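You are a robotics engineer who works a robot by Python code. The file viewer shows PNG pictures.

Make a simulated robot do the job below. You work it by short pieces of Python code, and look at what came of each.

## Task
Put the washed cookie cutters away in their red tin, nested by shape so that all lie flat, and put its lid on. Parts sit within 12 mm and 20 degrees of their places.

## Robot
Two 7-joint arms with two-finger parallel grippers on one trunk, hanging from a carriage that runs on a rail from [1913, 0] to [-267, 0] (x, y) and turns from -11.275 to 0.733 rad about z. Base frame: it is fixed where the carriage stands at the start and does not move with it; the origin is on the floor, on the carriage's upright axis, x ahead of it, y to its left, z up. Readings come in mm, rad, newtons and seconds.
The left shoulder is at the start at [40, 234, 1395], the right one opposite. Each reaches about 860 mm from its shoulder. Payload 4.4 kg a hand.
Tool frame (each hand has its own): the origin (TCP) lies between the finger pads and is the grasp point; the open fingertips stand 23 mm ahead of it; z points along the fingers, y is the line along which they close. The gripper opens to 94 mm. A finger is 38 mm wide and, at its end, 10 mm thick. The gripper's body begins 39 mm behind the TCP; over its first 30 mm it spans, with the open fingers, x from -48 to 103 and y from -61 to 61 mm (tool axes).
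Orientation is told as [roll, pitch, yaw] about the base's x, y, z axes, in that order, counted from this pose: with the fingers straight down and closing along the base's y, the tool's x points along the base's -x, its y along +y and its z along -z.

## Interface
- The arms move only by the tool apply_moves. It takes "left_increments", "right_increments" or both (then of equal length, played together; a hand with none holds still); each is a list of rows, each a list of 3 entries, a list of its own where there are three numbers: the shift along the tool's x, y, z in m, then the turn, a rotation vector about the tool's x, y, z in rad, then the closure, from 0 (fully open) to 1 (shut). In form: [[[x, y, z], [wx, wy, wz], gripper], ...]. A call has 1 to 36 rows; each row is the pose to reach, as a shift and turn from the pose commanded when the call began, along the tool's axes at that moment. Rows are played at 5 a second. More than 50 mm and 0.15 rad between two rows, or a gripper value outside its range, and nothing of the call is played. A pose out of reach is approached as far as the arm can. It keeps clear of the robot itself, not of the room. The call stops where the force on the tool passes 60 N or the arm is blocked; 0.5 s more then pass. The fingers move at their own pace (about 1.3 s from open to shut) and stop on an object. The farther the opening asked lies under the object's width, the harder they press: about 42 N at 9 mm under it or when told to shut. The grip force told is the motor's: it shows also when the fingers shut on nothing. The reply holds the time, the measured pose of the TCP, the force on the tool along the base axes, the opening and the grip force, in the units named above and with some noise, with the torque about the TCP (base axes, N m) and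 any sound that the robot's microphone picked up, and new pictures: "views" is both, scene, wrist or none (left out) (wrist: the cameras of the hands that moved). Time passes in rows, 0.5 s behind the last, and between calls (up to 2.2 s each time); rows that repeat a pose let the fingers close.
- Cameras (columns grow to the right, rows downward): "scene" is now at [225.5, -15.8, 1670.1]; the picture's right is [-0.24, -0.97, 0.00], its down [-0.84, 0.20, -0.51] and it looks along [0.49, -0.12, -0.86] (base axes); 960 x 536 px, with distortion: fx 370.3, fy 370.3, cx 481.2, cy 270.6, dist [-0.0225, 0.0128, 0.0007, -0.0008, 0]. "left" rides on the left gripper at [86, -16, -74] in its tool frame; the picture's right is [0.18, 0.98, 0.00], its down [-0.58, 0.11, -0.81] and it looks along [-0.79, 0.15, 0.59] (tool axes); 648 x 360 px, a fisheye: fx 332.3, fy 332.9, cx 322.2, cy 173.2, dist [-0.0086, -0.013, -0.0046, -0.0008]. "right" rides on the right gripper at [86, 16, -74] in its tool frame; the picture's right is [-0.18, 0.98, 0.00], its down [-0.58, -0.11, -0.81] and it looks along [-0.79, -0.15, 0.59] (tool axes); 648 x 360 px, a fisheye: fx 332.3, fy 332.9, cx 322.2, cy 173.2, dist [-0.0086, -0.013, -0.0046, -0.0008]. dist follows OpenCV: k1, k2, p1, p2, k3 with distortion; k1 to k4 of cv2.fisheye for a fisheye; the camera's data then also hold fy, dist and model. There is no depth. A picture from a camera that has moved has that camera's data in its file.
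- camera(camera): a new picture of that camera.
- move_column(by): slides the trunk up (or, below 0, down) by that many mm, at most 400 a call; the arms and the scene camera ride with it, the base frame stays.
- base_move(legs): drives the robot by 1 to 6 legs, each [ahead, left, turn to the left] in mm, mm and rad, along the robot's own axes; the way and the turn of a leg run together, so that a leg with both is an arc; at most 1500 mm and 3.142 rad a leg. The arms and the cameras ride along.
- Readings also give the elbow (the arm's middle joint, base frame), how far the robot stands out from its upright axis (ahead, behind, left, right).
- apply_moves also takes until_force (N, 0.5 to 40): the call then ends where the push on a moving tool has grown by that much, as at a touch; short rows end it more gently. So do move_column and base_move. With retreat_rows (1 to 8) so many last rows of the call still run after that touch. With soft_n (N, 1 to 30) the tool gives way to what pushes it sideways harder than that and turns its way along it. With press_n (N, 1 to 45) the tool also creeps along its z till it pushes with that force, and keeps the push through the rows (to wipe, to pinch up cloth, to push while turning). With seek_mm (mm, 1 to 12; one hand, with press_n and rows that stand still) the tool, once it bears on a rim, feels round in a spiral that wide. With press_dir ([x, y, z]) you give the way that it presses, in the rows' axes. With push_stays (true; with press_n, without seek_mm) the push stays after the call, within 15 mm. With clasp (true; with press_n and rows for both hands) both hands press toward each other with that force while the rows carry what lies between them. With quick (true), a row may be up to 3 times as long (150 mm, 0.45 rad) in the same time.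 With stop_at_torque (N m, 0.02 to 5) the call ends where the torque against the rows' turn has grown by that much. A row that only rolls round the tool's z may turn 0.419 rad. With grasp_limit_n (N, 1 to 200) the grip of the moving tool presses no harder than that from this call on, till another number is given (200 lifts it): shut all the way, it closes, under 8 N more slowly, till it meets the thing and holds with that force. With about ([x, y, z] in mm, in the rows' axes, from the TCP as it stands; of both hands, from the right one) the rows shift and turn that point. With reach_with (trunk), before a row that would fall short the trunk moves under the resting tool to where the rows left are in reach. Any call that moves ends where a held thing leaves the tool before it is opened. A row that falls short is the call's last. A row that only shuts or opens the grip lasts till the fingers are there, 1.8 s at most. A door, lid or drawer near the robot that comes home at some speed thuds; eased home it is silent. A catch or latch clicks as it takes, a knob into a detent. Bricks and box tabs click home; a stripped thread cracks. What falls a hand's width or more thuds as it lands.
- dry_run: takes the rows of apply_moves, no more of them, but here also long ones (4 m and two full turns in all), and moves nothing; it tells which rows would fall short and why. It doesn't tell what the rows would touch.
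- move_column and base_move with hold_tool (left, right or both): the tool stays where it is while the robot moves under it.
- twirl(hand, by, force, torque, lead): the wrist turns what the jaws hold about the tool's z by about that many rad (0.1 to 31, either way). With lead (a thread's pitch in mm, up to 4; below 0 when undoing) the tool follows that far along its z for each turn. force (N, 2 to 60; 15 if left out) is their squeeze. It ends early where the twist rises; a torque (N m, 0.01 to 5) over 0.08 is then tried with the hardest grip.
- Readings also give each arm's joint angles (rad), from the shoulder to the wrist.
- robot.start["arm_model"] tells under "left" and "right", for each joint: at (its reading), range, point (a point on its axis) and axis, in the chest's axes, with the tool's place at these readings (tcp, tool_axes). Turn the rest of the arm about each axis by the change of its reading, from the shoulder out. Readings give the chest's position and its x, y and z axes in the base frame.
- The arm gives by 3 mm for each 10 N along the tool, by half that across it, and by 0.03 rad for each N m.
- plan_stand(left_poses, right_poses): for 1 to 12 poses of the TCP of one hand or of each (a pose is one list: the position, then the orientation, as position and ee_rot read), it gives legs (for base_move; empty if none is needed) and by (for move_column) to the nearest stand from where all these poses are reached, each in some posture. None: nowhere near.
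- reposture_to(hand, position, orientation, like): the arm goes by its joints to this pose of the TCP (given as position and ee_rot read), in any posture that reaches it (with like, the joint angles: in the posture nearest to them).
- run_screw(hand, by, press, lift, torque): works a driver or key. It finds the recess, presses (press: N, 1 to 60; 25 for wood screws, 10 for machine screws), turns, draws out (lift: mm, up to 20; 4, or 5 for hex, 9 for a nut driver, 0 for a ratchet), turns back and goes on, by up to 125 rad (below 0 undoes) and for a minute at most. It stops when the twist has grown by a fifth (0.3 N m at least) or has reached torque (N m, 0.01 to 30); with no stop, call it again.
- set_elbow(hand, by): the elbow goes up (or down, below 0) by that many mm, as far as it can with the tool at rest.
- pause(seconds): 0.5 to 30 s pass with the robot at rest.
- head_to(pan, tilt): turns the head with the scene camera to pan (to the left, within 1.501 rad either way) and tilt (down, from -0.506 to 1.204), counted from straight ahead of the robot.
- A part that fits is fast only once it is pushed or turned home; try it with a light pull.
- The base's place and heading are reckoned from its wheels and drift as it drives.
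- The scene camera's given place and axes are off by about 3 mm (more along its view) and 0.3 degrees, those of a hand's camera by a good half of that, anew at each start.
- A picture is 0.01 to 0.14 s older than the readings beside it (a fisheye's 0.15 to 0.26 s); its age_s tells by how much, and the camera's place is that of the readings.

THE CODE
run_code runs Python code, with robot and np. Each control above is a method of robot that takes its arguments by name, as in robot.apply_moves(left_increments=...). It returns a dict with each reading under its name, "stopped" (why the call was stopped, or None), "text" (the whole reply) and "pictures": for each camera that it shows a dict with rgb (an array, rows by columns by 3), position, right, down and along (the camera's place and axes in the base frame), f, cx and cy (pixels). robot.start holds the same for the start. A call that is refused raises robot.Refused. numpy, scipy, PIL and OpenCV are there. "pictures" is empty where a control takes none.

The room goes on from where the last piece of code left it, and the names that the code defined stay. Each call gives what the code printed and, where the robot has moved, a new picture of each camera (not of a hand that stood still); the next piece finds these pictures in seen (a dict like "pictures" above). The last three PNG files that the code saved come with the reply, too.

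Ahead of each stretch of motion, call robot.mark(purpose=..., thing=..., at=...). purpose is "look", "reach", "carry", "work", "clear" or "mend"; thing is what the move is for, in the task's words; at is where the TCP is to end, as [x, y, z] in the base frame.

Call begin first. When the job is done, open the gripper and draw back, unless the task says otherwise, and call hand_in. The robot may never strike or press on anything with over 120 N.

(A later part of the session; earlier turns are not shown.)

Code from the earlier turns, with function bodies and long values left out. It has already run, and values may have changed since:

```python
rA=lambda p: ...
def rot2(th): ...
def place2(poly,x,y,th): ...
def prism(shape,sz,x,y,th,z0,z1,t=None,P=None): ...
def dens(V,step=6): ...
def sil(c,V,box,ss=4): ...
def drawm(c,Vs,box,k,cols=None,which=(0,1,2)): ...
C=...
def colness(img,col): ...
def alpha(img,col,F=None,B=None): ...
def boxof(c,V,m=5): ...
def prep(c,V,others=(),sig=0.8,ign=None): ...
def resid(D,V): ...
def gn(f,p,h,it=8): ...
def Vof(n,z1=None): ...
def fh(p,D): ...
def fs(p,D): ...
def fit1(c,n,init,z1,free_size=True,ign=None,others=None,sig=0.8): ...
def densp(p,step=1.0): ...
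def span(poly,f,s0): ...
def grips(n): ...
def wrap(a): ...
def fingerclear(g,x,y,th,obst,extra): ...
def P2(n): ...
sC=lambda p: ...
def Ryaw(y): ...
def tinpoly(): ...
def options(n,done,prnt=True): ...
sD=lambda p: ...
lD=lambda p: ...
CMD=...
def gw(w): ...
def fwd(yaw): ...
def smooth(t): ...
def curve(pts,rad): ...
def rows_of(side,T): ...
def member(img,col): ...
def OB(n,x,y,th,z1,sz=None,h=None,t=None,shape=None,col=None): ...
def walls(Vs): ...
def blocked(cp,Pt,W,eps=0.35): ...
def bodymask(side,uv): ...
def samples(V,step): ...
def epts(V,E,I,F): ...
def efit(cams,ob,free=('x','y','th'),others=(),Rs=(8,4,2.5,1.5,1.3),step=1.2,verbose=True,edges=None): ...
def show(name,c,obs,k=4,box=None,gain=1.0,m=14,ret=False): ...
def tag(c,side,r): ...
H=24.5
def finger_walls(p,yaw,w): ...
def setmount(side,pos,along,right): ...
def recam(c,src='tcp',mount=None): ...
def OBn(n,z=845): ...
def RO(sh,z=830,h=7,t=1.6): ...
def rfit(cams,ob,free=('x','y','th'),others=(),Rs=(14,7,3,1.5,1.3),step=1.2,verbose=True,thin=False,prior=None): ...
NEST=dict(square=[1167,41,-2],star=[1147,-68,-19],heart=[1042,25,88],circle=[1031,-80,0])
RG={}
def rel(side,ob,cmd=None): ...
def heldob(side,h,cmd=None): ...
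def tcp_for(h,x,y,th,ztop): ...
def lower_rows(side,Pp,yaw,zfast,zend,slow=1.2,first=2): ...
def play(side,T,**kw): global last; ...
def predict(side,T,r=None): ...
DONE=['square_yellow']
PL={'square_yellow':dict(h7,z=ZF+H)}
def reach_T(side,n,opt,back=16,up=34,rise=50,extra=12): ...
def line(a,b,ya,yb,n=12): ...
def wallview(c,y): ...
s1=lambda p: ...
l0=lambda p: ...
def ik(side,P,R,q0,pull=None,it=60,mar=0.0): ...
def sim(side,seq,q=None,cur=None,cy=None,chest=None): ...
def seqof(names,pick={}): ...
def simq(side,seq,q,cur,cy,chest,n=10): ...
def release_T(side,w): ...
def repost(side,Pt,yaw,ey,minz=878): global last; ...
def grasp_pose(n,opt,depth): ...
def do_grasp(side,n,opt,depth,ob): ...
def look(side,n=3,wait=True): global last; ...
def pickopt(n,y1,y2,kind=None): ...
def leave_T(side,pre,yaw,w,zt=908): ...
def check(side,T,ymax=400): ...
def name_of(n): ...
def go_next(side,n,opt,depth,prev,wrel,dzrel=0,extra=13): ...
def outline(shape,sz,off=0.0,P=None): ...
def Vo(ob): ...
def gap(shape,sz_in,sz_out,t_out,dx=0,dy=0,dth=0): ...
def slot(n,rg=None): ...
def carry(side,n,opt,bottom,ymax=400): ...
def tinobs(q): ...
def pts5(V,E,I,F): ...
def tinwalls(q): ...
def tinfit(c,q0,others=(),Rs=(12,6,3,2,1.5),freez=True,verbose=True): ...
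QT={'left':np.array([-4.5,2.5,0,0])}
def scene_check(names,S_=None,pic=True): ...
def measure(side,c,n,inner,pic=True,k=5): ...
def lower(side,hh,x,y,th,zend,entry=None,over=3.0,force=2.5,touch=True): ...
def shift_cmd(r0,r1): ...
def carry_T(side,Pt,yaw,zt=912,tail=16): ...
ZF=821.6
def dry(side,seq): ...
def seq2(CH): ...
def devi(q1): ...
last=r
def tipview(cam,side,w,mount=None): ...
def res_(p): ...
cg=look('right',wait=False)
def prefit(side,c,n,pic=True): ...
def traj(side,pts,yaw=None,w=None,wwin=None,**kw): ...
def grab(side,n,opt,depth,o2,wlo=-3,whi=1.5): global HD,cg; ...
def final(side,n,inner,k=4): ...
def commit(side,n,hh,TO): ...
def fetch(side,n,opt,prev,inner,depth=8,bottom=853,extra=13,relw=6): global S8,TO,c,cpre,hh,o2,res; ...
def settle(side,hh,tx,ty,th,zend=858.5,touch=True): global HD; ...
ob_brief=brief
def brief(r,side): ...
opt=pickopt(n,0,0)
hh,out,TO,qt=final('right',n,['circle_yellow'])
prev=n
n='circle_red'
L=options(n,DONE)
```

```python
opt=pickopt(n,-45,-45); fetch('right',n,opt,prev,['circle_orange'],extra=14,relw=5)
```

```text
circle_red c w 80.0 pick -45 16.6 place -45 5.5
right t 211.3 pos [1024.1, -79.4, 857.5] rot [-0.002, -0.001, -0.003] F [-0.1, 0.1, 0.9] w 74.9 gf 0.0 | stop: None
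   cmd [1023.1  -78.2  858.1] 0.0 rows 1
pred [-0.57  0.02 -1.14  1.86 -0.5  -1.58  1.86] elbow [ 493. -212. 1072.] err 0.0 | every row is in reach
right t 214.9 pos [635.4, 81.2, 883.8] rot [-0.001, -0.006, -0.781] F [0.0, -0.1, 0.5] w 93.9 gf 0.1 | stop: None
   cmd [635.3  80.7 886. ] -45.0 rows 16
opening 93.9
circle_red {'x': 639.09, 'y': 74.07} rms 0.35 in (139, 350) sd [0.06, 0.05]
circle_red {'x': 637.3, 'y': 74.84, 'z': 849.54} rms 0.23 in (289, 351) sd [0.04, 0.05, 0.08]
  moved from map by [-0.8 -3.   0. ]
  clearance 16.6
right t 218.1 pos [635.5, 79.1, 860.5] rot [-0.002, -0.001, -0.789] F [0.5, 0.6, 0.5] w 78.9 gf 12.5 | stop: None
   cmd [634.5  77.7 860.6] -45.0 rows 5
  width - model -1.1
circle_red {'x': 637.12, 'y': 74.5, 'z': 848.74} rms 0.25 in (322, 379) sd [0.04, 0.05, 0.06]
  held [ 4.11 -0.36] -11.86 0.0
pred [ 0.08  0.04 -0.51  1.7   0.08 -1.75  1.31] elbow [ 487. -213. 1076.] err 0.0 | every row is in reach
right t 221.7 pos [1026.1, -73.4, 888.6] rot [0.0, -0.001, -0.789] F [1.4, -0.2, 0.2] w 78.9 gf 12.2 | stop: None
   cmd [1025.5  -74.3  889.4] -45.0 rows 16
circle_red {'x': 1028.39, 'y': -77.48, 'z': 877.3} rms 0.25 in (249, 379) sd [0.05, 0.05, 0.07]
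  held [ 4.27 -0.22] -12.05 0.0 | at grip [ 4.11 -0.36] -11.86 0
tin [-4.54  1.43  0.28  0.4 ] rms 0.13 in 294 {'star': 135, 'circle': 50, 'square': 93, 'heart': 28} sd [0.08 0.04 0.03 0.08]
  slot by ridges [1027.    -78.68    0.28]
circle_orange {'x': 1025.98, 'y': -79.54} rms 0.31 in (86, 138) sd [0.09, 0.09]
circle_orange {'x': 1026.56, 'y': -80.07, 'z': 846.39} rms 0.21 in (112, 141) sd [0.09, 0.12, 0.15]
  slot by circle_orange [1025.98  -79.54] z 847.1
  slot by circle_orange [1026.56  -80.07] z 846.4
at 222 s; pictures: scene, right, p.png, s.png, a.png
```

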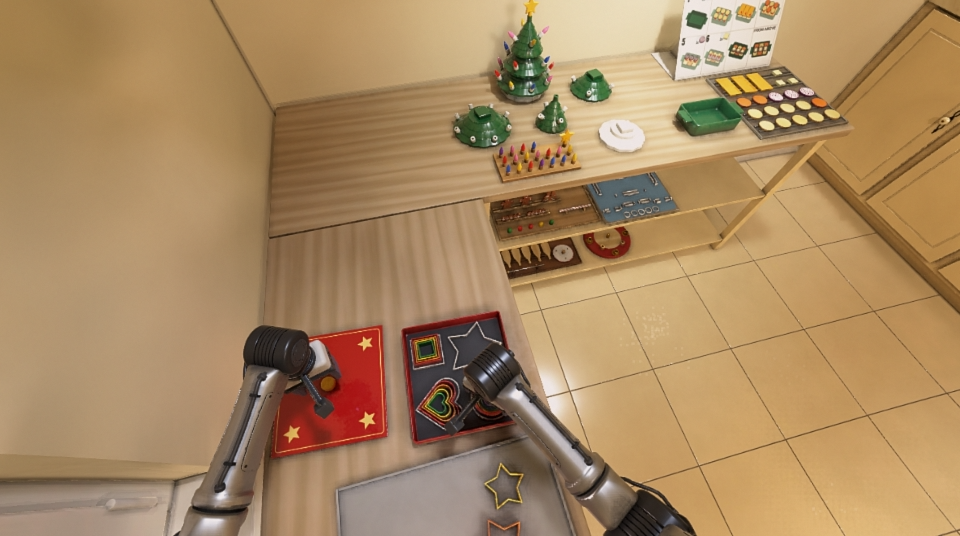

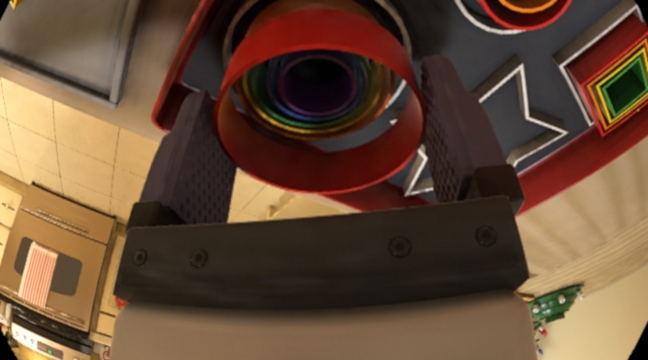

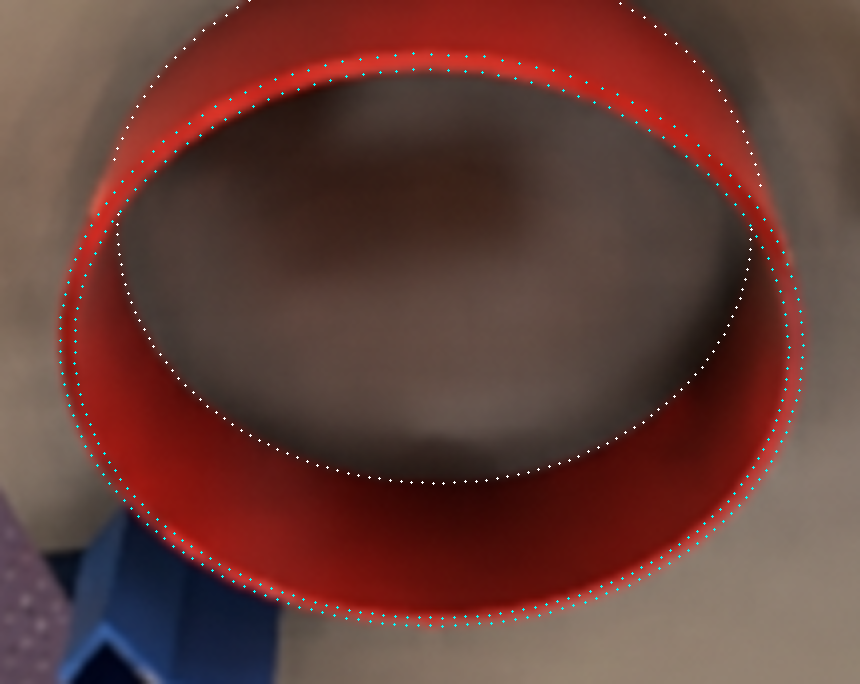

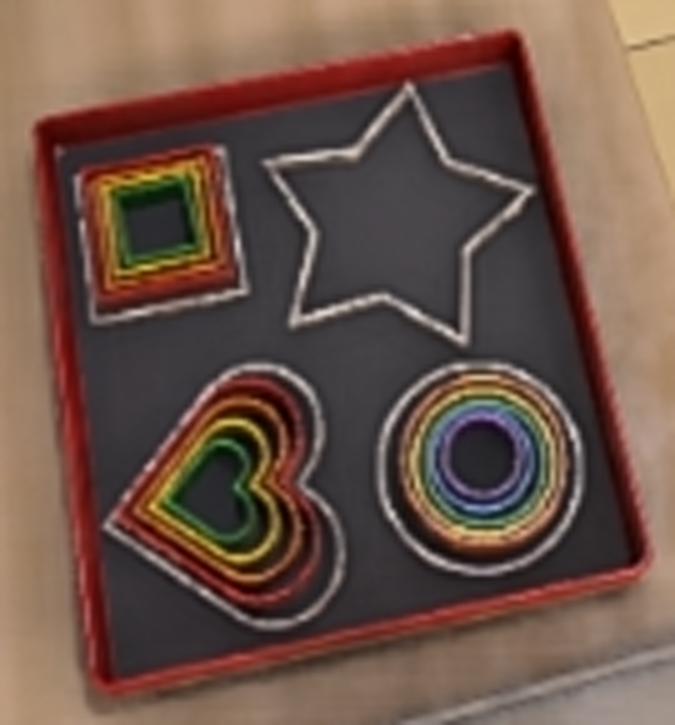

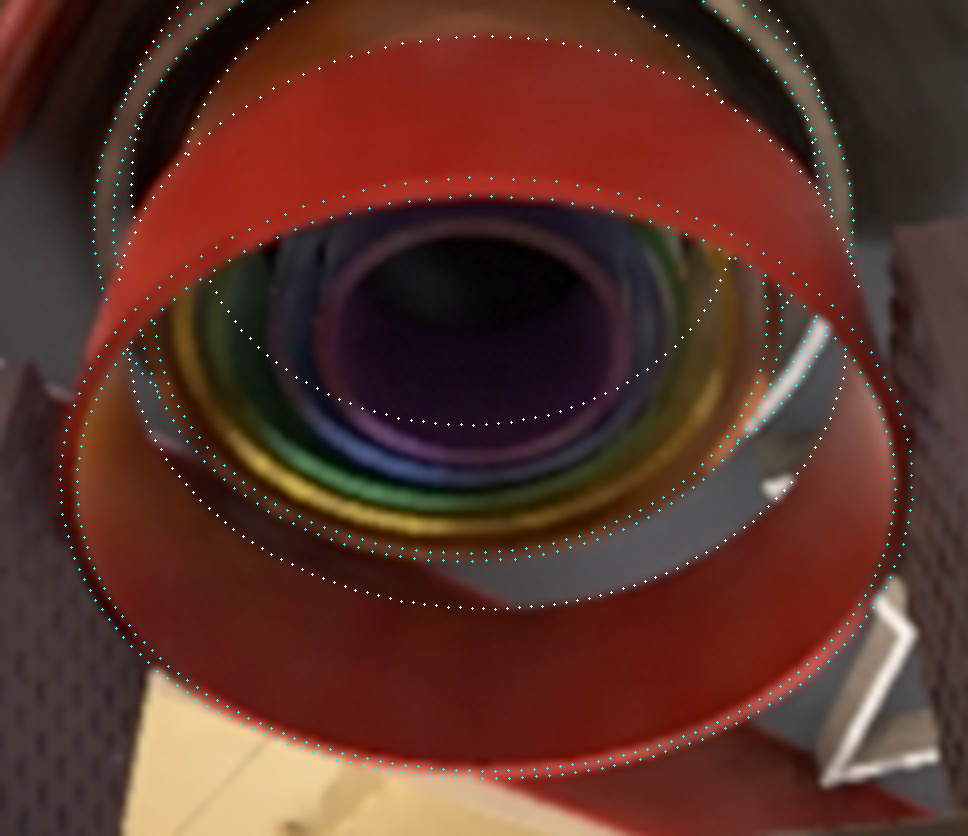

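```python
HD=rel('right',hh); r=lower('right',hh,1027.15,-78.55,0,858.5,entry=882.5)
hh,out,TO,qt=final('right',n,['circle_orange'])
```

```text
shift [-1.2 -1.1] turn 0.0
right t 225.2 pos [1024.8, -73.5, 857.3] rot [0.0, -0.003, -0.789] F [-0.1, -0.6, -0.3] w 78.9 gf 12.7 | stop: stopped in row 13 (right hand): the force on the tool changed by as much as was asked; the commanded pose now lies on the row's line, as far along as the tool got
   cmd [1024.3  -75.4  857.3] -45.0 rows 14
circle_red {'x': 1027.06, 'y': -78.66} rms 0.23 in (186, 379) sd [0.04, 0.04]
tin [-4.2   0.47  0.26 -0.71] rms 0.16 in 250 {'star': 110, 'circle': 78, 'square': 72, 'heart': 38} sd [0.1  0.03 0.03 0.08]
  off ridge slot [-0.3  1. ] tops 845.2 845.4
circle_orange {'x': 1026.93, 'y': -80.61} rms 0.22 in (184, 200) sd [0.04, 0.04]
  off circle_orange [0.1 2. ]
at 225 s; pictures: scene, right, a.png
```

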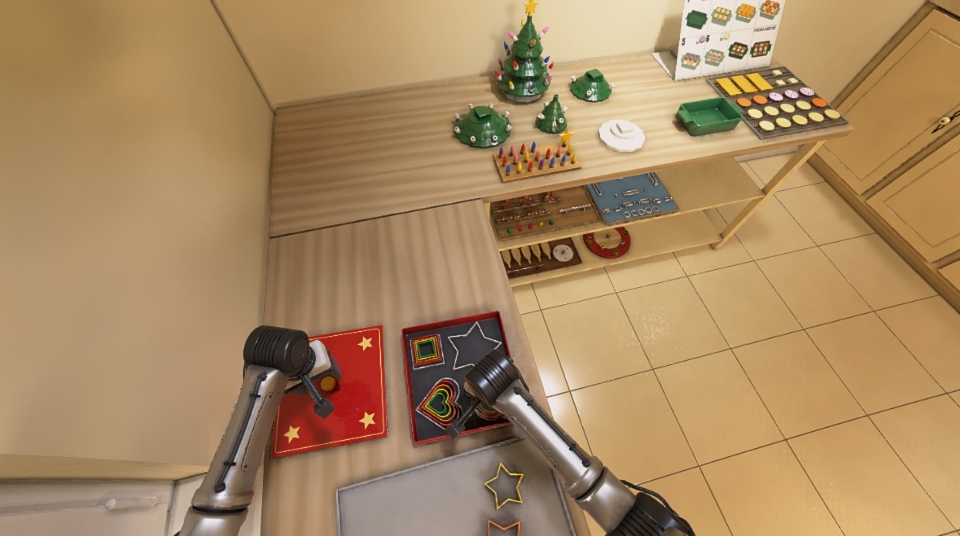

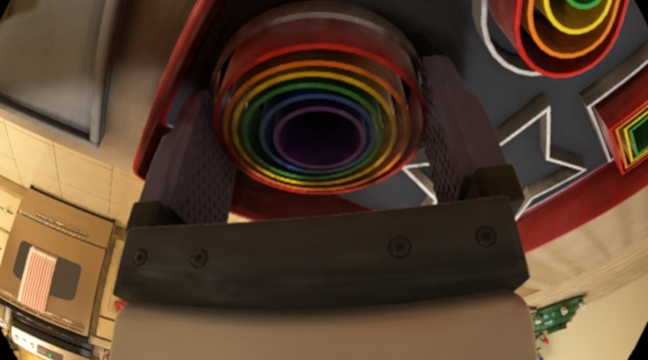

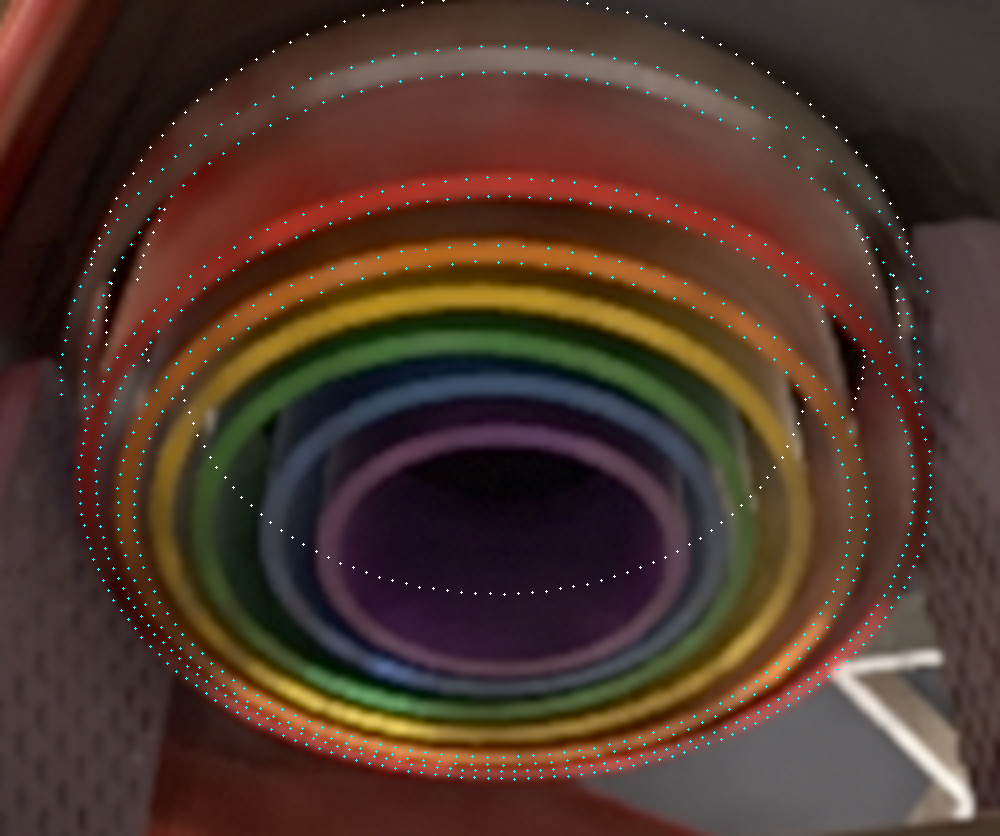

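```python
print({k:ob_brief(v) for k,v in TO.items()})
err=np.array(last['right_position'])-CMD['right']['p']; print(err)
commit('right',n,hh,TO); prev=n
for m in ['star_blue','star_green','star_yellow','star_orange','star_red']:
    i=['star_blue','star_green','star_yellow','star_orange','star_red'].index(m)
    dn=DONE+['star_blue','star_green','star_yellow','star_orange','star_red'][:i]
    L=options(m,dn,False)
    print(m,' | '.join(f"{r[1]['kind']} w{r[1]['w']:.0f} pick {r[3]:.0f} ({r[5]:.0f}) place {r[4]:.0f} ({r[6]:.0f})" for r in L[:9]))
print(NEST); print(QT)
```

```text
{'star': {'shape': 'star', 'x': 1146.13, 'y': -67.85, 'th': -19.95, 'z': 831.19, 'rms': 0.12, 'nin': (359, 370)}, 'circle': {'shape': 'circle', 'x': 1027.32, 'y': -79.61, 'th': 0.26, 'z': 831.19, 'rms': 0.07, 'nin': (240, 240)}, 'square': {'shape': 'square', 'x': 1164.1, 'y': 40.15, 'th': -1.86, 'z': 831.19, 'rms': 0.13, 'nin': (244, 244)}, 'heart': {'shape': 'heart', 'x': 1038.79, 'y': 25.12, 'th': 88.02, 'z': 831.19, 'rms': 0.07, 'nin': (290, 290)}}
[0.51484295 1.86989917 0.00467446]
star_blue tn w43 pick -9 (9) place -2 (35) | nn w28 pick -27 (21) place -20 (31) | tn w43 pick 27 (9) place 34 (35) | tn w43 pick -45 (9) place -38 (32) | nb w28 pick 9 (9) place 16 (22) | tn w43 pick 63 (10) place -2 (35) | tn w43 pick 27 (9) place -38 (32) | tn w43 pick 63 (10) place 70 (28) | tn w43 pick -81 (21) place -2 (35)
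star_green tn w59 pick -37 (101) place -2 (26) | tn w59 pick 35 (102) place -2 (26) | tn w59 pick -1 (123) place 34 (29) | nn w38 pick 17 (138) place -20 (29) | tn w59 pick -1 (123) place -38 (27) | nn w38 pick -55 (115) place -20 (29) | nn w38 pick 17 (138) place 52 (19) | tn w59 pick 71 (94) place 34 (29) | nb w38 pick -19 (90) place 16 (20)
star_yellow tn w72 pick 16 (16) place -2 (18) | nn w49 pick -2 (6) place -20 (26) | tn w72 pick -20 (36) place -38 (22) | tn w72 pick -56 (7) place -2 (18) | tn w72 pick 52 (7) place 34 (23) | tn w72 pick -20 (36) place 34 (23) | nn w49 pick -2 (6) place 52 (15) | nn w49 pick -74 (6) place -20 (26) | nb w49 pick 34 (29) place 16 (17)
star_orange tn w86 pick -35 (8) place -2 (9) | tn w86 pick 1 (28) place 34 (17) | tn w86 pick 37 (44) place -2 (9) | nn w59 pick 19 (17) place -20 (25) | tn w86 pick 1 (28) place -38 (16) | nn w59 pick -53 (19) place -20 (25) | nn w59 pick 19 (17) place 52 (12) | nb w59 pick -17 (40) place 16 (15) | tn w86 pick -71 (21) place -38 (16)
star_red nn w69 pick -5 (623) place -20 (22) | nn w69 pick -5 (623) place 52 (8) | nb w69 pick 31 (645) place 16 (12) | nn w69 pick 67 (610) place 52 (8) | nn w69 pick -77 (607) place -20 (22) | nn w69 pick 67 (610) place -20 (22) | nb w69 pick -41 (649) place 16 (12) | nb w69 pick -41 (649) place -56 (5) | nn w69 pick -5 (623) place -92 (22)
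{'square': [1163.6, 42.4, -2.055297874826548], 'star': [1145.686320501825, -66.31778720298237, -20.204491513747865], 'heart': [1038.4863351216259, 27.368206562158644, 87.76487199272182], 'circle': [1026.824652729352, -77.50381674795734, 0]}
{'left': array([-4.5,  2.5,  0. ,  0. ]), 'right': array([-5. ,  2.5,  0. ,  0. ])}
at 225 s; pictures: none, as the robot has not moved
```

```python
RG['star'].update(x=1146.6,y=-66.2,th=-20.1)
n='star_blue'; opt=pickopt(n,-45,-38,'tn'); fetch('right',n,opt,prev,[],bottom=836,relw=5)
```

```text
star_blue tn w 43.1 pick -45 8.6 place -38 32.3
right t 225.9 pos [1022.3, -74.5, 858.0] rot [0.0, -0.003, -0.789] F [0.5, -0.2, 0.8] w 84.2 gf 0.1 | stop: None
   cmd [1024.3  -75.4  857.3] -45.0 rows 1
pred [-0.67  0.18 -1.    2.05 -0.47 -1.52  1.75] elbow [ 739. -235. 1022.] err 0.0 | every row is in reach
right t 229.5 pos [637.3, 0.9, 886.2] rot [-0.001, 0.001, -0.79] F [-0.4, -0.9, 0.2] w 60.2 gf 0.1 | stop: None
   cmd [637.3   0.4 886. ] -45.2 rows 15
opening 55.5
star_blue {'x': 635.13, 'y': -4.66, 'th': -26.76} rms 0.23 in (171, 216) sd [0.04, 0.05, 0.15]
star_blue {'x': 634.95, 'y': -4.36, 'th': -26.77, 'z': 847.51} rms 0.2 in (167, 216) sd [0.1, 0.16, 0.14, 0.25]
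  moved from map by [-0.8 -3.2  0.4]
  clearance 7.3
right t 232.6 pos [636.9, -2.9, 862.3] rot [0.001, 0.002, -0.781] F [-0.3, 0.0, 0.9] w 42.9 gf 12.7 | stop: None
   cmd [636.6  -2.7 860.6] -44.8 rows 5
  width - model -0.2
star_blue {'x': 634.37, 'y': -4.43, 'th': -26.6, 'z': 845.02} rms 0.27 in (150, 212) sd [0.1, 0.14, 0.14, 0.2]
  held [-0.36 -2.73] -15.58 18.17
pred [ 0.4  -0.04 -0.46  1.23  0.14 -1.6   1.12] elbow [ 853. -202. 1059.] err 0.0 | every row is in reach
right t 236.7 pos [1148.4, -64.7, 874.4] rot [0.0, -0.003, -0.67] F [0.8, 0.4, 0.4] w 42.9 gf 12.0 | stop: None
   cmd [1148.6  -64.3  876.1] -38.3 rows 19
star_blue {'x': 1148.15, 'y': -67.8, 'th': -19.76, 'z': 857.91} rms 0.29 in (88, 212) sd [0.22, 0.25, 0.2, 0.32]
  held [ 1.85 -3.03] -18.17 18.52 | at grip [-0.36 -2.73] -15.58 18.17
tin [-3.66  1.32  0.26  0.63] rms 0.2 in 178 {'star': 140, 'circle': 22, 'square': 24} sd [0.06 0.06 0.04 0.08]
  slot by ridges [1146.68  -67.    -19.94]
at 237 s; pictures: scene, right, p.png, s.png, a.png
```

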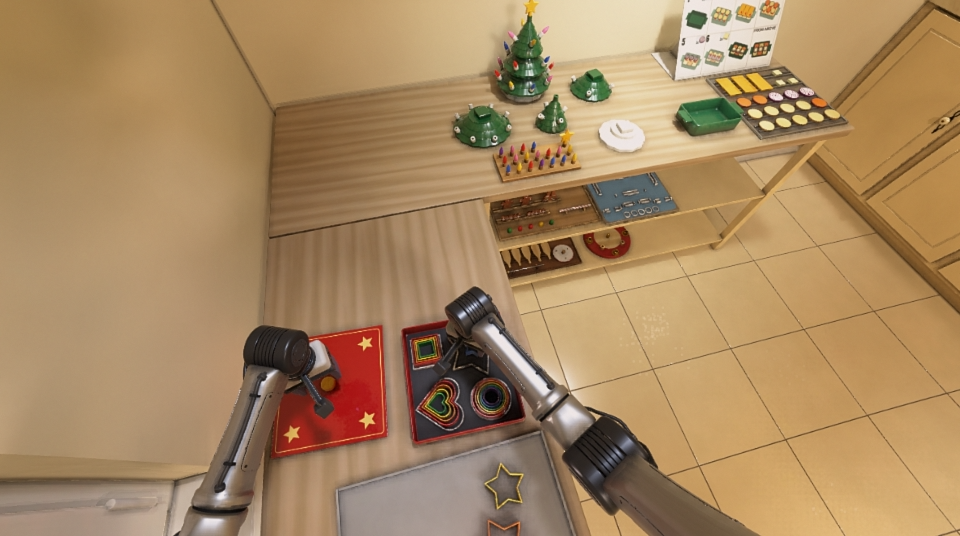

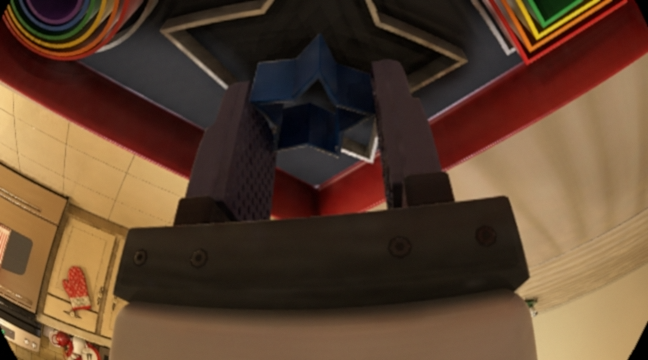

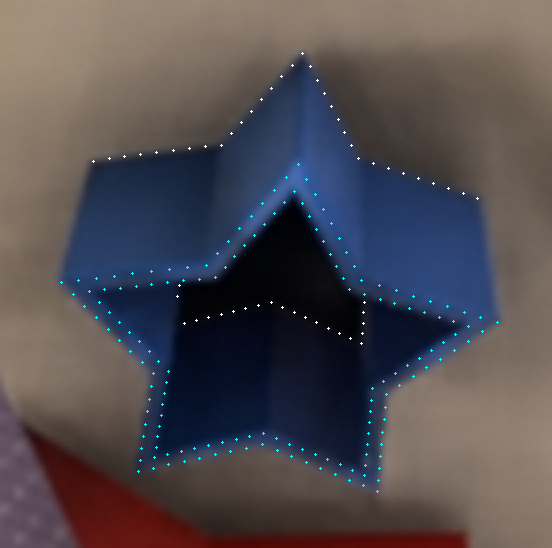

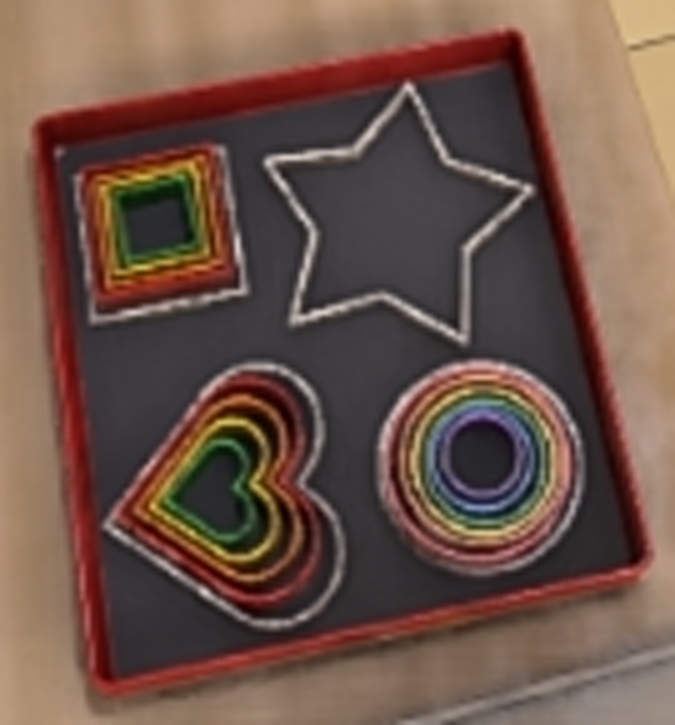

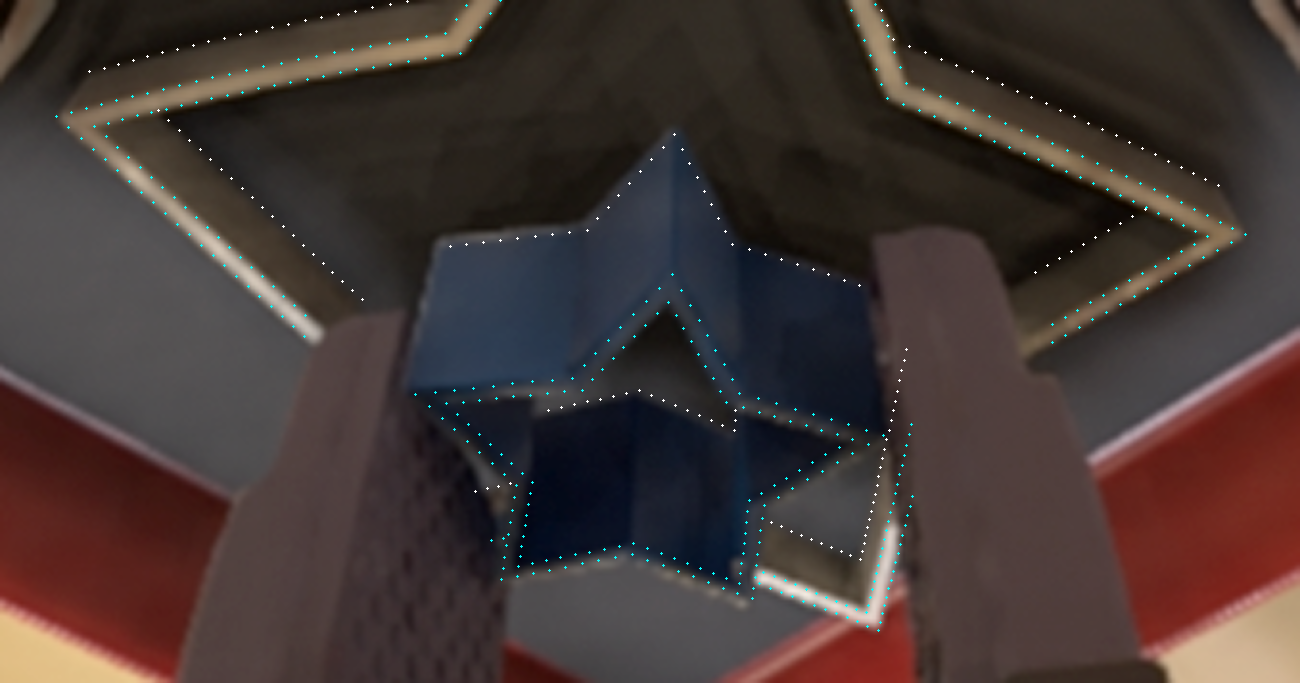

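```python
h0=heldob('right',HD)
c=look('right',8,wait=False)
show('a.png',c,[h0],k=6,gain=2.5)
hg=heldob('right',HD,dict(p=np.array([636.6,-2.7,860.6]),yaw=-44.8))
show('p.png',cg,[HD['ob']],k=6,gain=2.0)
```

```text
at 237 s; pictures: a.png, p.png
```

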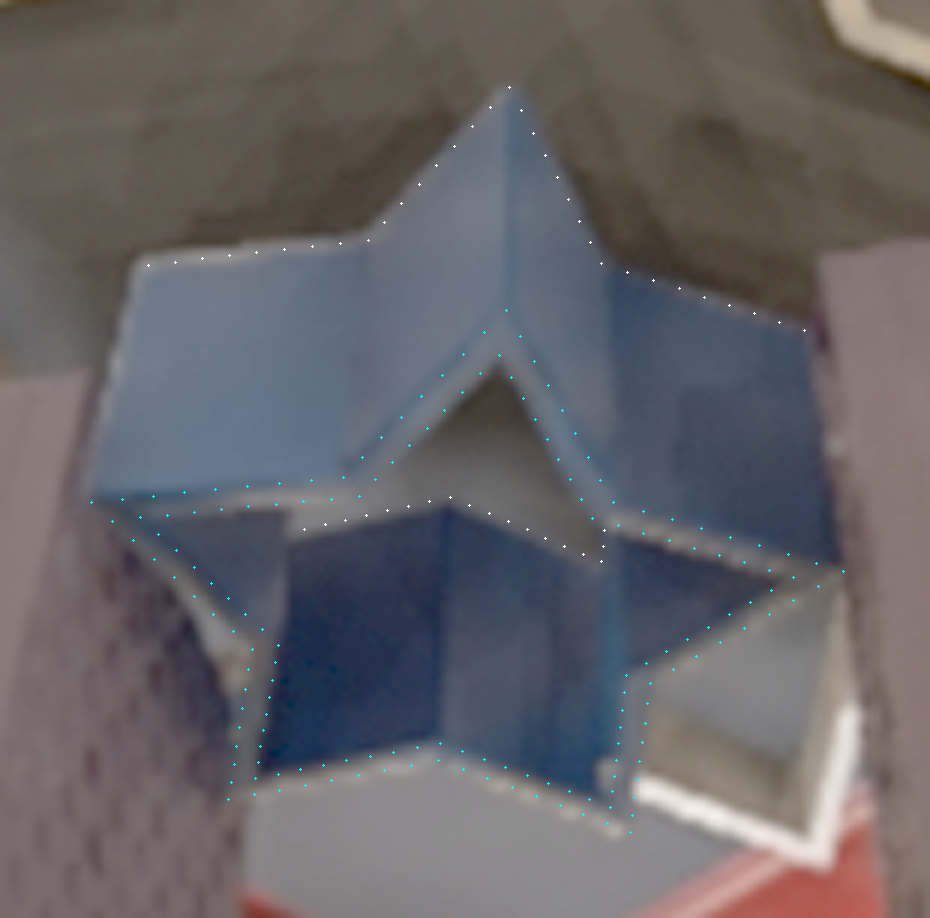

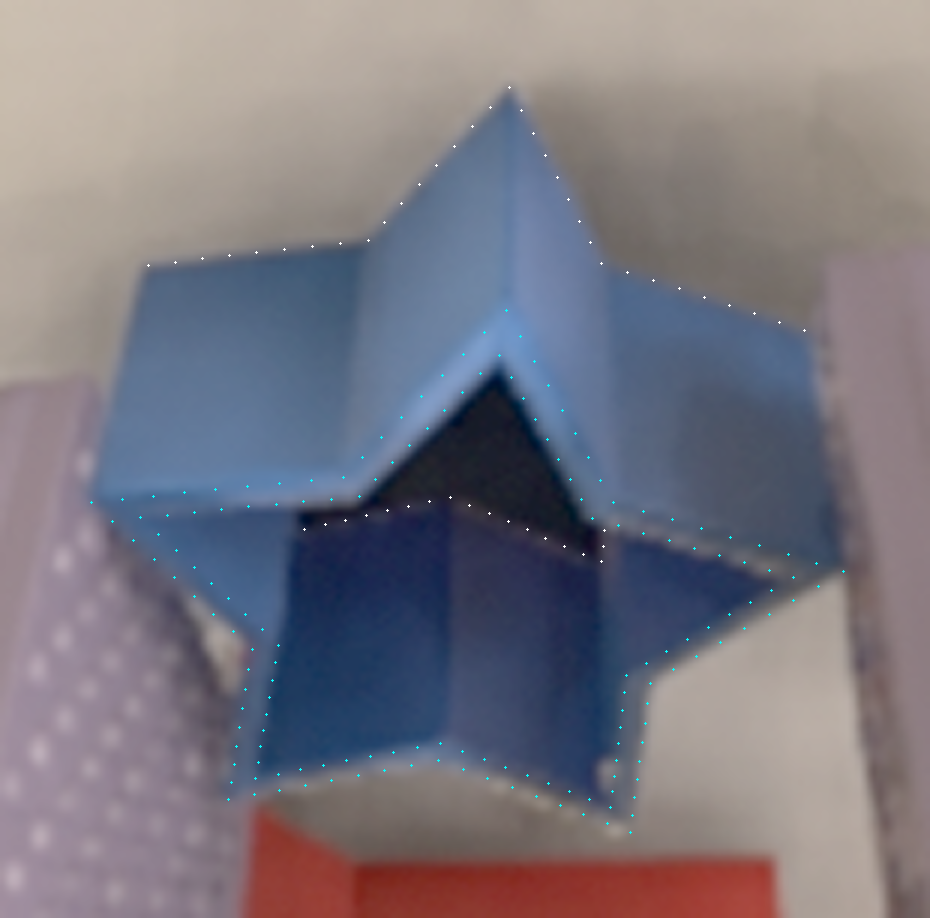

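```python
HD.update(d=np.array([-0.65,-2.7]),dz=-15.25); hh=heldob('right',HD)
qt=tinfit(c,QT['right'],[hh]+list(PL.values())); TO=tinobs(qt); print(slot(n,TO['star']))
r=lower('right',hh,1146.6,-67.1,-20.0,861.3)
def final2(side,n,inner,k=4,gain=2.0,refit=False):
    c=look(side,6,wait=False); hh=heldob(side,HD)
    if refit: hh=efit(c,hh,Rs=(1.5,1.3))
    qt=tinfit(c,QT[side],[hh]+list(PL.values())); TO=tinobs(qt); x,y,th=slot(n,TO[C[n][0]]); per=72
    print('  ridge',np.round([x,y,th],2),'off ridge slot',np.round([hh['x']-x,hh['y']-y,(hh['th']-th+36)%72-36],1),'tops',round(hh['z'],1),round(ZF+H+qt[3],1))
    out=[]
    for m in inner:
        t1=efit(c,dict(PL[m],z=hh['z'],x=hh['x'],y=hh['y']),others=[hh]+[v for k_,v in PL.items() if k_!=m],Rs=(4,2.5,1.5,1.3),edges='top'); out.append(t1); print('  off',m,np.round([hh['x']-t1['x'],hh['y']-t1['y'],(hh['th']-t1['th']+36)%72-36],1))
    show('a.png',c,[hh]+out+[TO[C[n][0]]],k=k,gain=gain); return hh,out,TO,qt
hh,out,TO,qt=final2('right',n,[])
```

```text
tin [-3.66  1.32  0.26  0.63] rms 0.2 in 177 {'star': 139, 'circle': 21, 'square': 24} sd [0.06 0.06 0.04 0.08]
(np.float64(1146.6772380632553), np.float64(-66.99823535604537), np.float64(-19.942508754517373))
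shift [ 0.2 -1.1] turn 0.1
right t 239.4 pos [1147.9, -65.8, 860.1] rot [0.0, -0.003, -0.67] F [0.0, -0.6, 0.1] w 42.9 gf 11.9 | stop: stopped in row 9 (right hand): the force on the tool changed by as much as was asked; the commanded pose now lies on the row's line, as far along as the tool got
   cmd [1148.8  -65.4  860.1] -38.2 rows 9
tin [-2.84  0.71  0.32 -0.99] rms 0.2 in 219 {'star': 173, 'circle': 29, 'square': 30} sd [0.05 0.05 0.03 0.06]
  ridge [1147.55  -67.55  -19.88] off ridge slot [-0.9  0.5 -0.1] tops 844.8 845.1
at 239 s; pictures: scene, right, a.png
```

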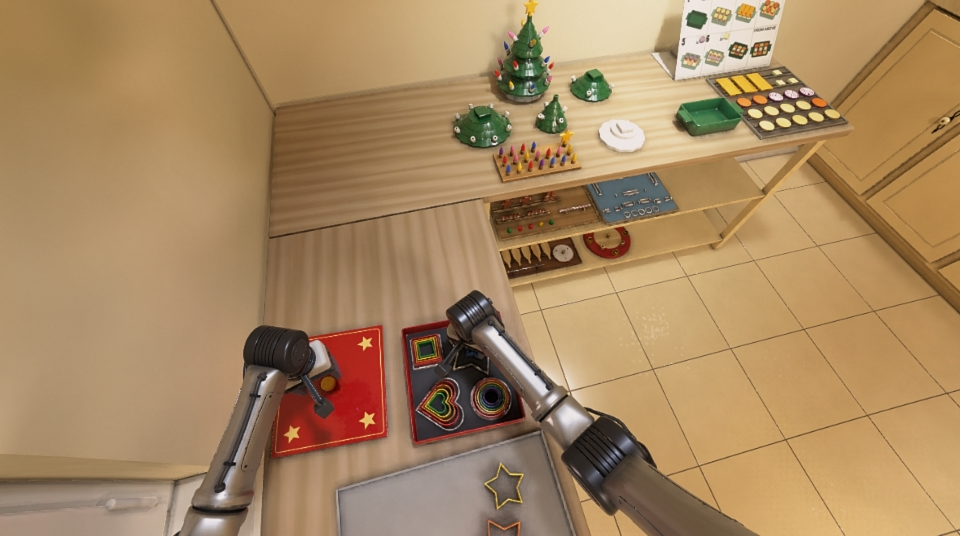

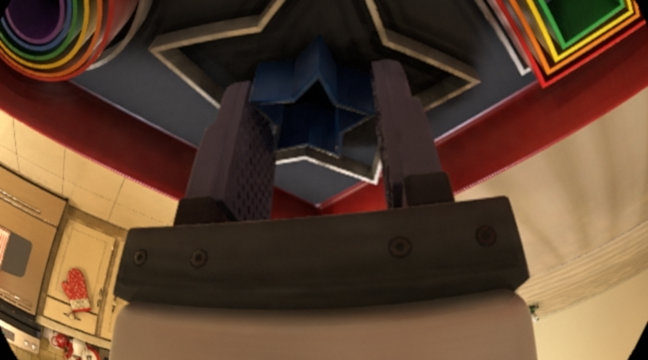

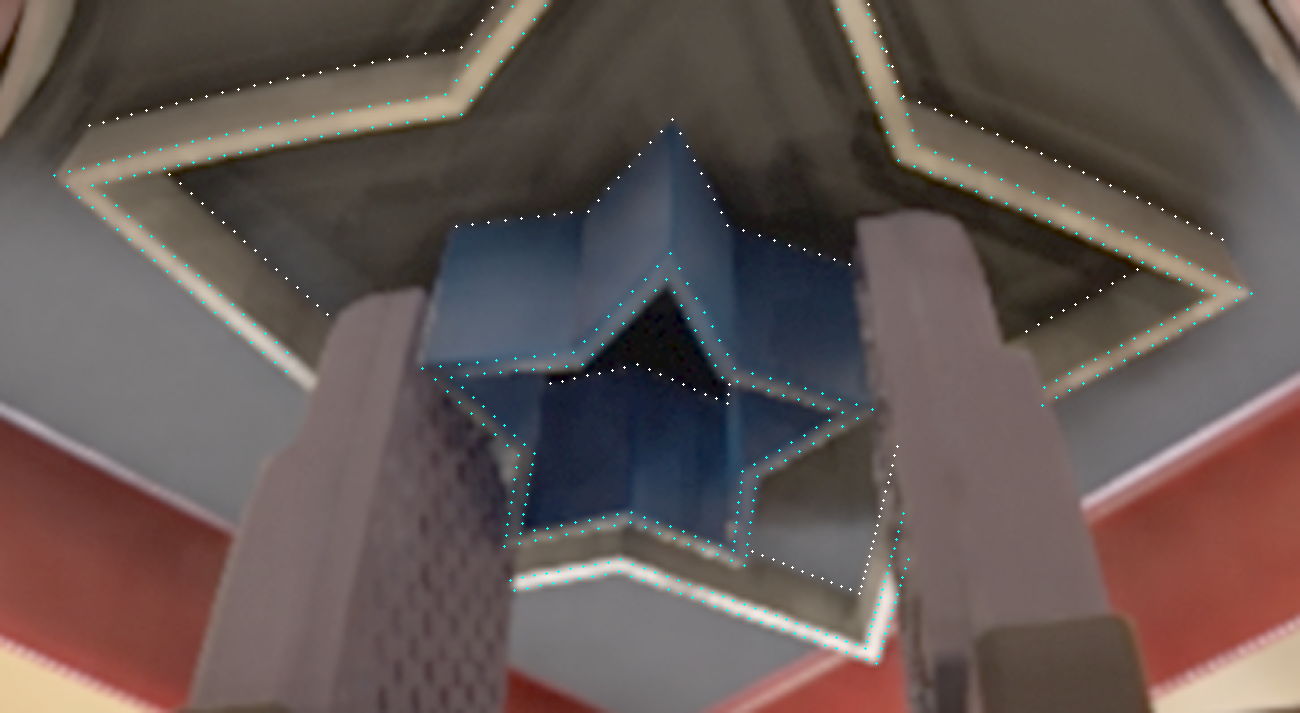

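```python
commit('right',n,hh,TO); prev=n; RG['star'].update(x=1146.6,y=-67.2,th=-19.9)
n='star_green'; opt=pickopt(n,-37,-38,'tn'); fetch('right',n,opt,prev,['star_blue'],relw=6)
```

```text
Traceback (most recent call last):
  File "code102", line 2, in <module>
    n='star_green'; opt=pickopt(n,-37,-38,'tn'); fetch('right',n,opt,prev,['star_blue'],relw=6)
                        ~~~~~~~^^^^^^^^^^^^^^^^
  File "code43", line 4, in pickopt
    o_=L[0]; print(n,o_[1]['kind'],'w',round(o_[1]['w'],1),'pick',round(o_[3]),round(o_[5],1),'place',round(o_[4]),round(o_[6],1)); return o_
       ~^^^
IndexError: list index out of range
at 239 s; pictures: none, as the robot has not moved
```

```python
print(prev,DONE[-2:])
n='star_green'; opt=pickopt(n,-37,-2,'tn'); fetch('right',n,opt,prev,['star_blue'],relw=6)
```

```text
star_blue ['circle_red', 'star_blue']
star_green tn w 58.7 pick -37 100.6 place -2 26.4
right t 240.2 pos [1147.8, -65.8, 860.1] rot [0.0, -0.003, -0.67] F [0.4, -0.2, 0.4] w 48.7 gf 0.0 | stop: None
   cmd [1148.8  -65.4  860.1] -38.2 rows 1
pred [-1.1   0.49 -0.88  2.05 -0.68 -1.08  1.83] elbow [ 854. -202. 1060.] err 0.0 | every row is in reach
right t 244.9 pos [470.5, -125.2, 887.2] rot [0.003, 0.001, -0.645] F [-0.3, 0.1, -0.3] w 71.8 gf 0.0 | stop: None
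   cmd [ 471.7 -123.2  886. ] -36.8 rows 22
opening 71.8
star_green {'x': 474.16, 'y': -120.31, 'th': 17.63} rms 0.25 in (185, 276) sd [0.04, 0.04, 0.09]
star_green {'x': 474.67, 'y': -121.01, 'th': 17.62, 'z': 845.54} rms 0.22 in (199, 277) sd [0.1, 0.11, 0.09, 0.21]
  moved from map by [ 1.  -0.5  0.4]
  clearance 99.9
right t 248.0 pos [473.5, -124.4, 860.8] rot [0.003, -0.001, -0.637] F [0.1, 0.2, -0.1] w 58.4 gf 11.8 | stop: None
   cmd [ 472.7 -123.6  860.6] -36.4 rows 4
  width - model -0.3
star_green {'x': 473.65, 'y': -121.11, 'th': 17.64, 'z': 846.18} rms 0.27 in (167, 274) sd [0.1, 0.1, 0.1, 0.16]
  held [-0.76  2.58] -14.42 54.02
pred [ 0.51  0.14 -0.78  1.29  0.45 -1.58  0.71] elbow [ 885. -264. 1078.] err 0.0 | every row is in reach
right t 252.7 pos [1146.9, -70.2, 892.2] rot [-0.003, 0.002, -0.035] F [0.3, 0.7, -0.1] w 58.4 gf 12.4 | stop: None
   cmd [1147.3  -69.8  891.9] -1.9 rows 22
star_green {'x': 1148.92, 'y': -67.53, 'th': 51.71, 'z': 874.72} rms 0.26 in (118, 274) sd [0.21, 0.08, 0.13, 0.23]
  held [1.57 2.32] -17.2 53.63 | at grip [-0.76  2.58] -14.42 54.02
tin [-3.18  2.44  0.25 -2.1 ] rms 0.13 in 124 {'star': 74, 'square': 53} sd [0.1  0.07 0.06 0.1 ]
  slot by ridges [1147.14  -65.89  -19.96]
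star_blue {'x': 1143.35, 'y': -65.2, 'th': -24.47} rms 0.16 in (19, 92) sd [0.18, 0.31, 0.63]
star_blue {'x': 1144.87, 'y': -65.61, 'th': -22.26, 'z': 845.73} rms 0.15 in (21, 73) sd [0.73, 0.3, 0.6, 1.04]
  slot by star_blue [1143.35  -65.2 ] z 847.1
  slot by star_blue [1144.87  -65.61] z 845.7
at 253 s; pictures: scene, right, p.png, s.png, a.png
```

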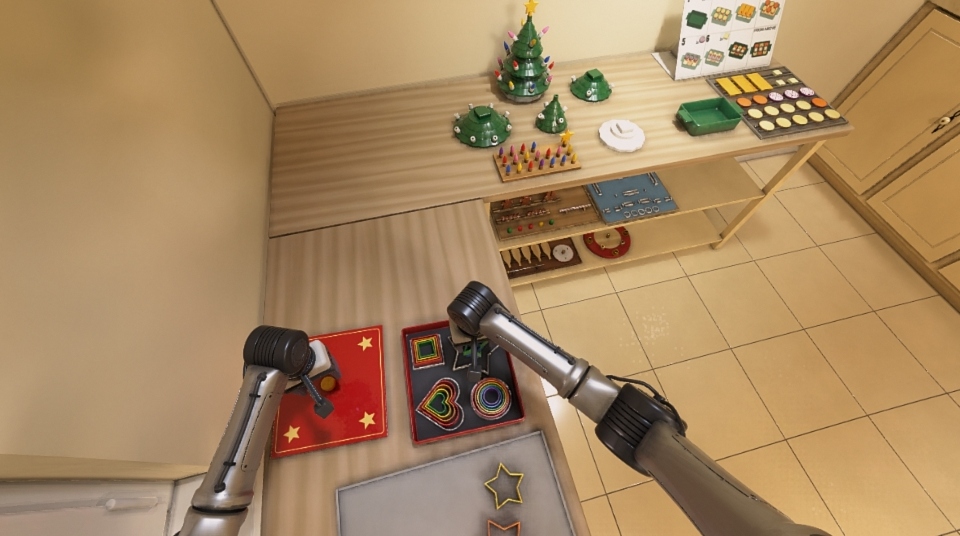

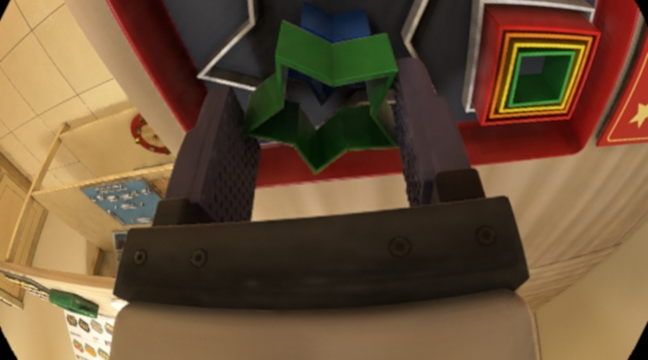

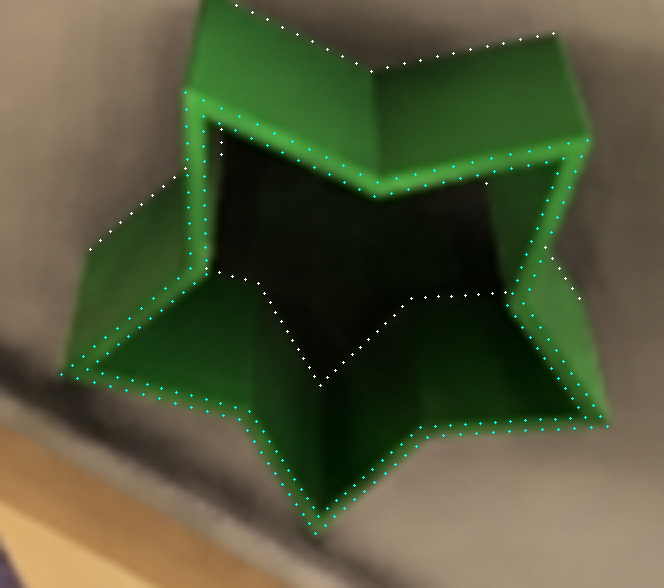

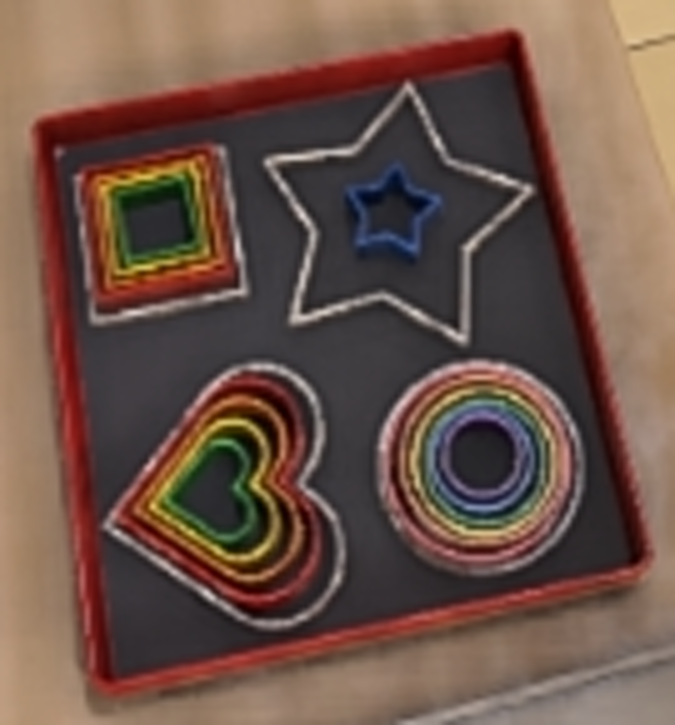

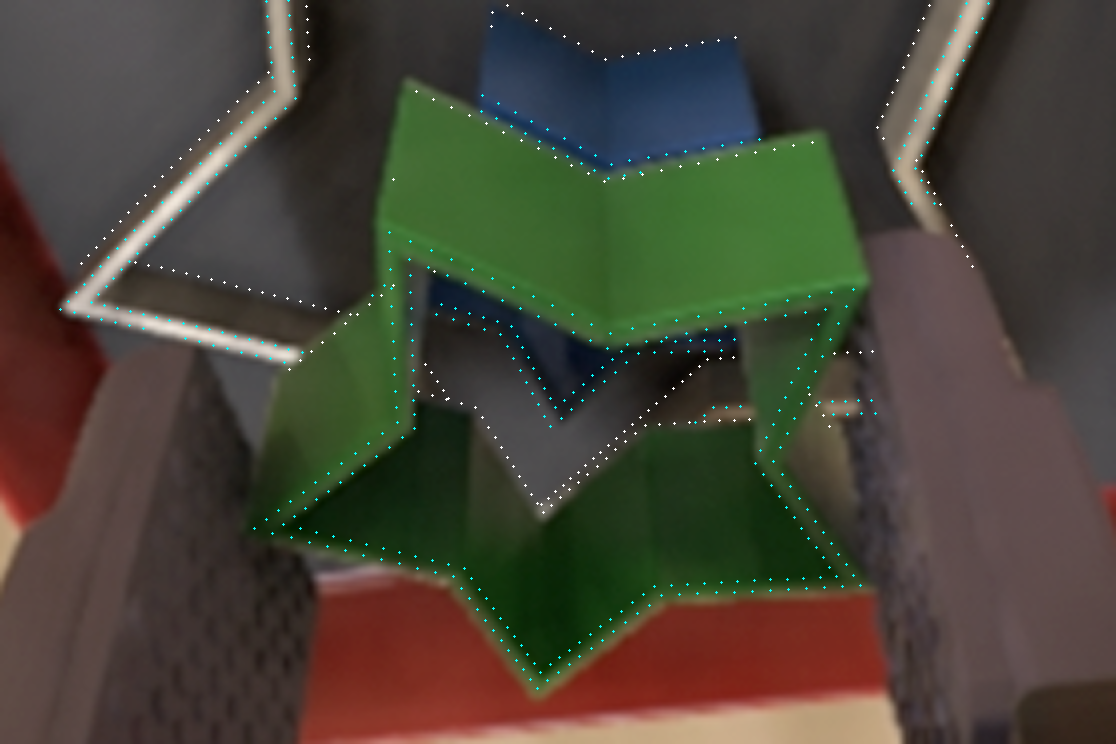

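```python
c=look('right',8,wait=False); hh=heldob('right',HD)
qt=tinfit(c,QT['right'],[hh]+list(PL.values())); TO=tinobs(qt); print(slot(n,TO['star']))
b=dict(PL['star_blue'],x=TO['star']['x']-.9,y=TO['star']['y']+.5,z=ZF+H+qt[3],th=-20)
b1=efit(c,b,free=('x','y'),others=[hh],Rs=(2,1.5,1.3))
show('a.png',c,[hh,b1,TO['star']],k=5,gain=1.6)
show('p.png',cg,[HD['ob']],k=5,gain=1.6)
```

```text
tin [-3.18  2.44  0.25 -2.09] rms 0.13 in 123 {'star': 73, 'square': 53} sd [0.1  0.07 0.06 0.1 ]
(np.float64(1147.1439151534325), np.float64(-65.89277830414099), np.float64(-19.957617405085113))
star_blue {'x': 1146.48, 'y': -65.44} rms 0.24 in (23, 72) sd [0.22, 0.12]
at 253 s; pictures: a.png, p.png
```

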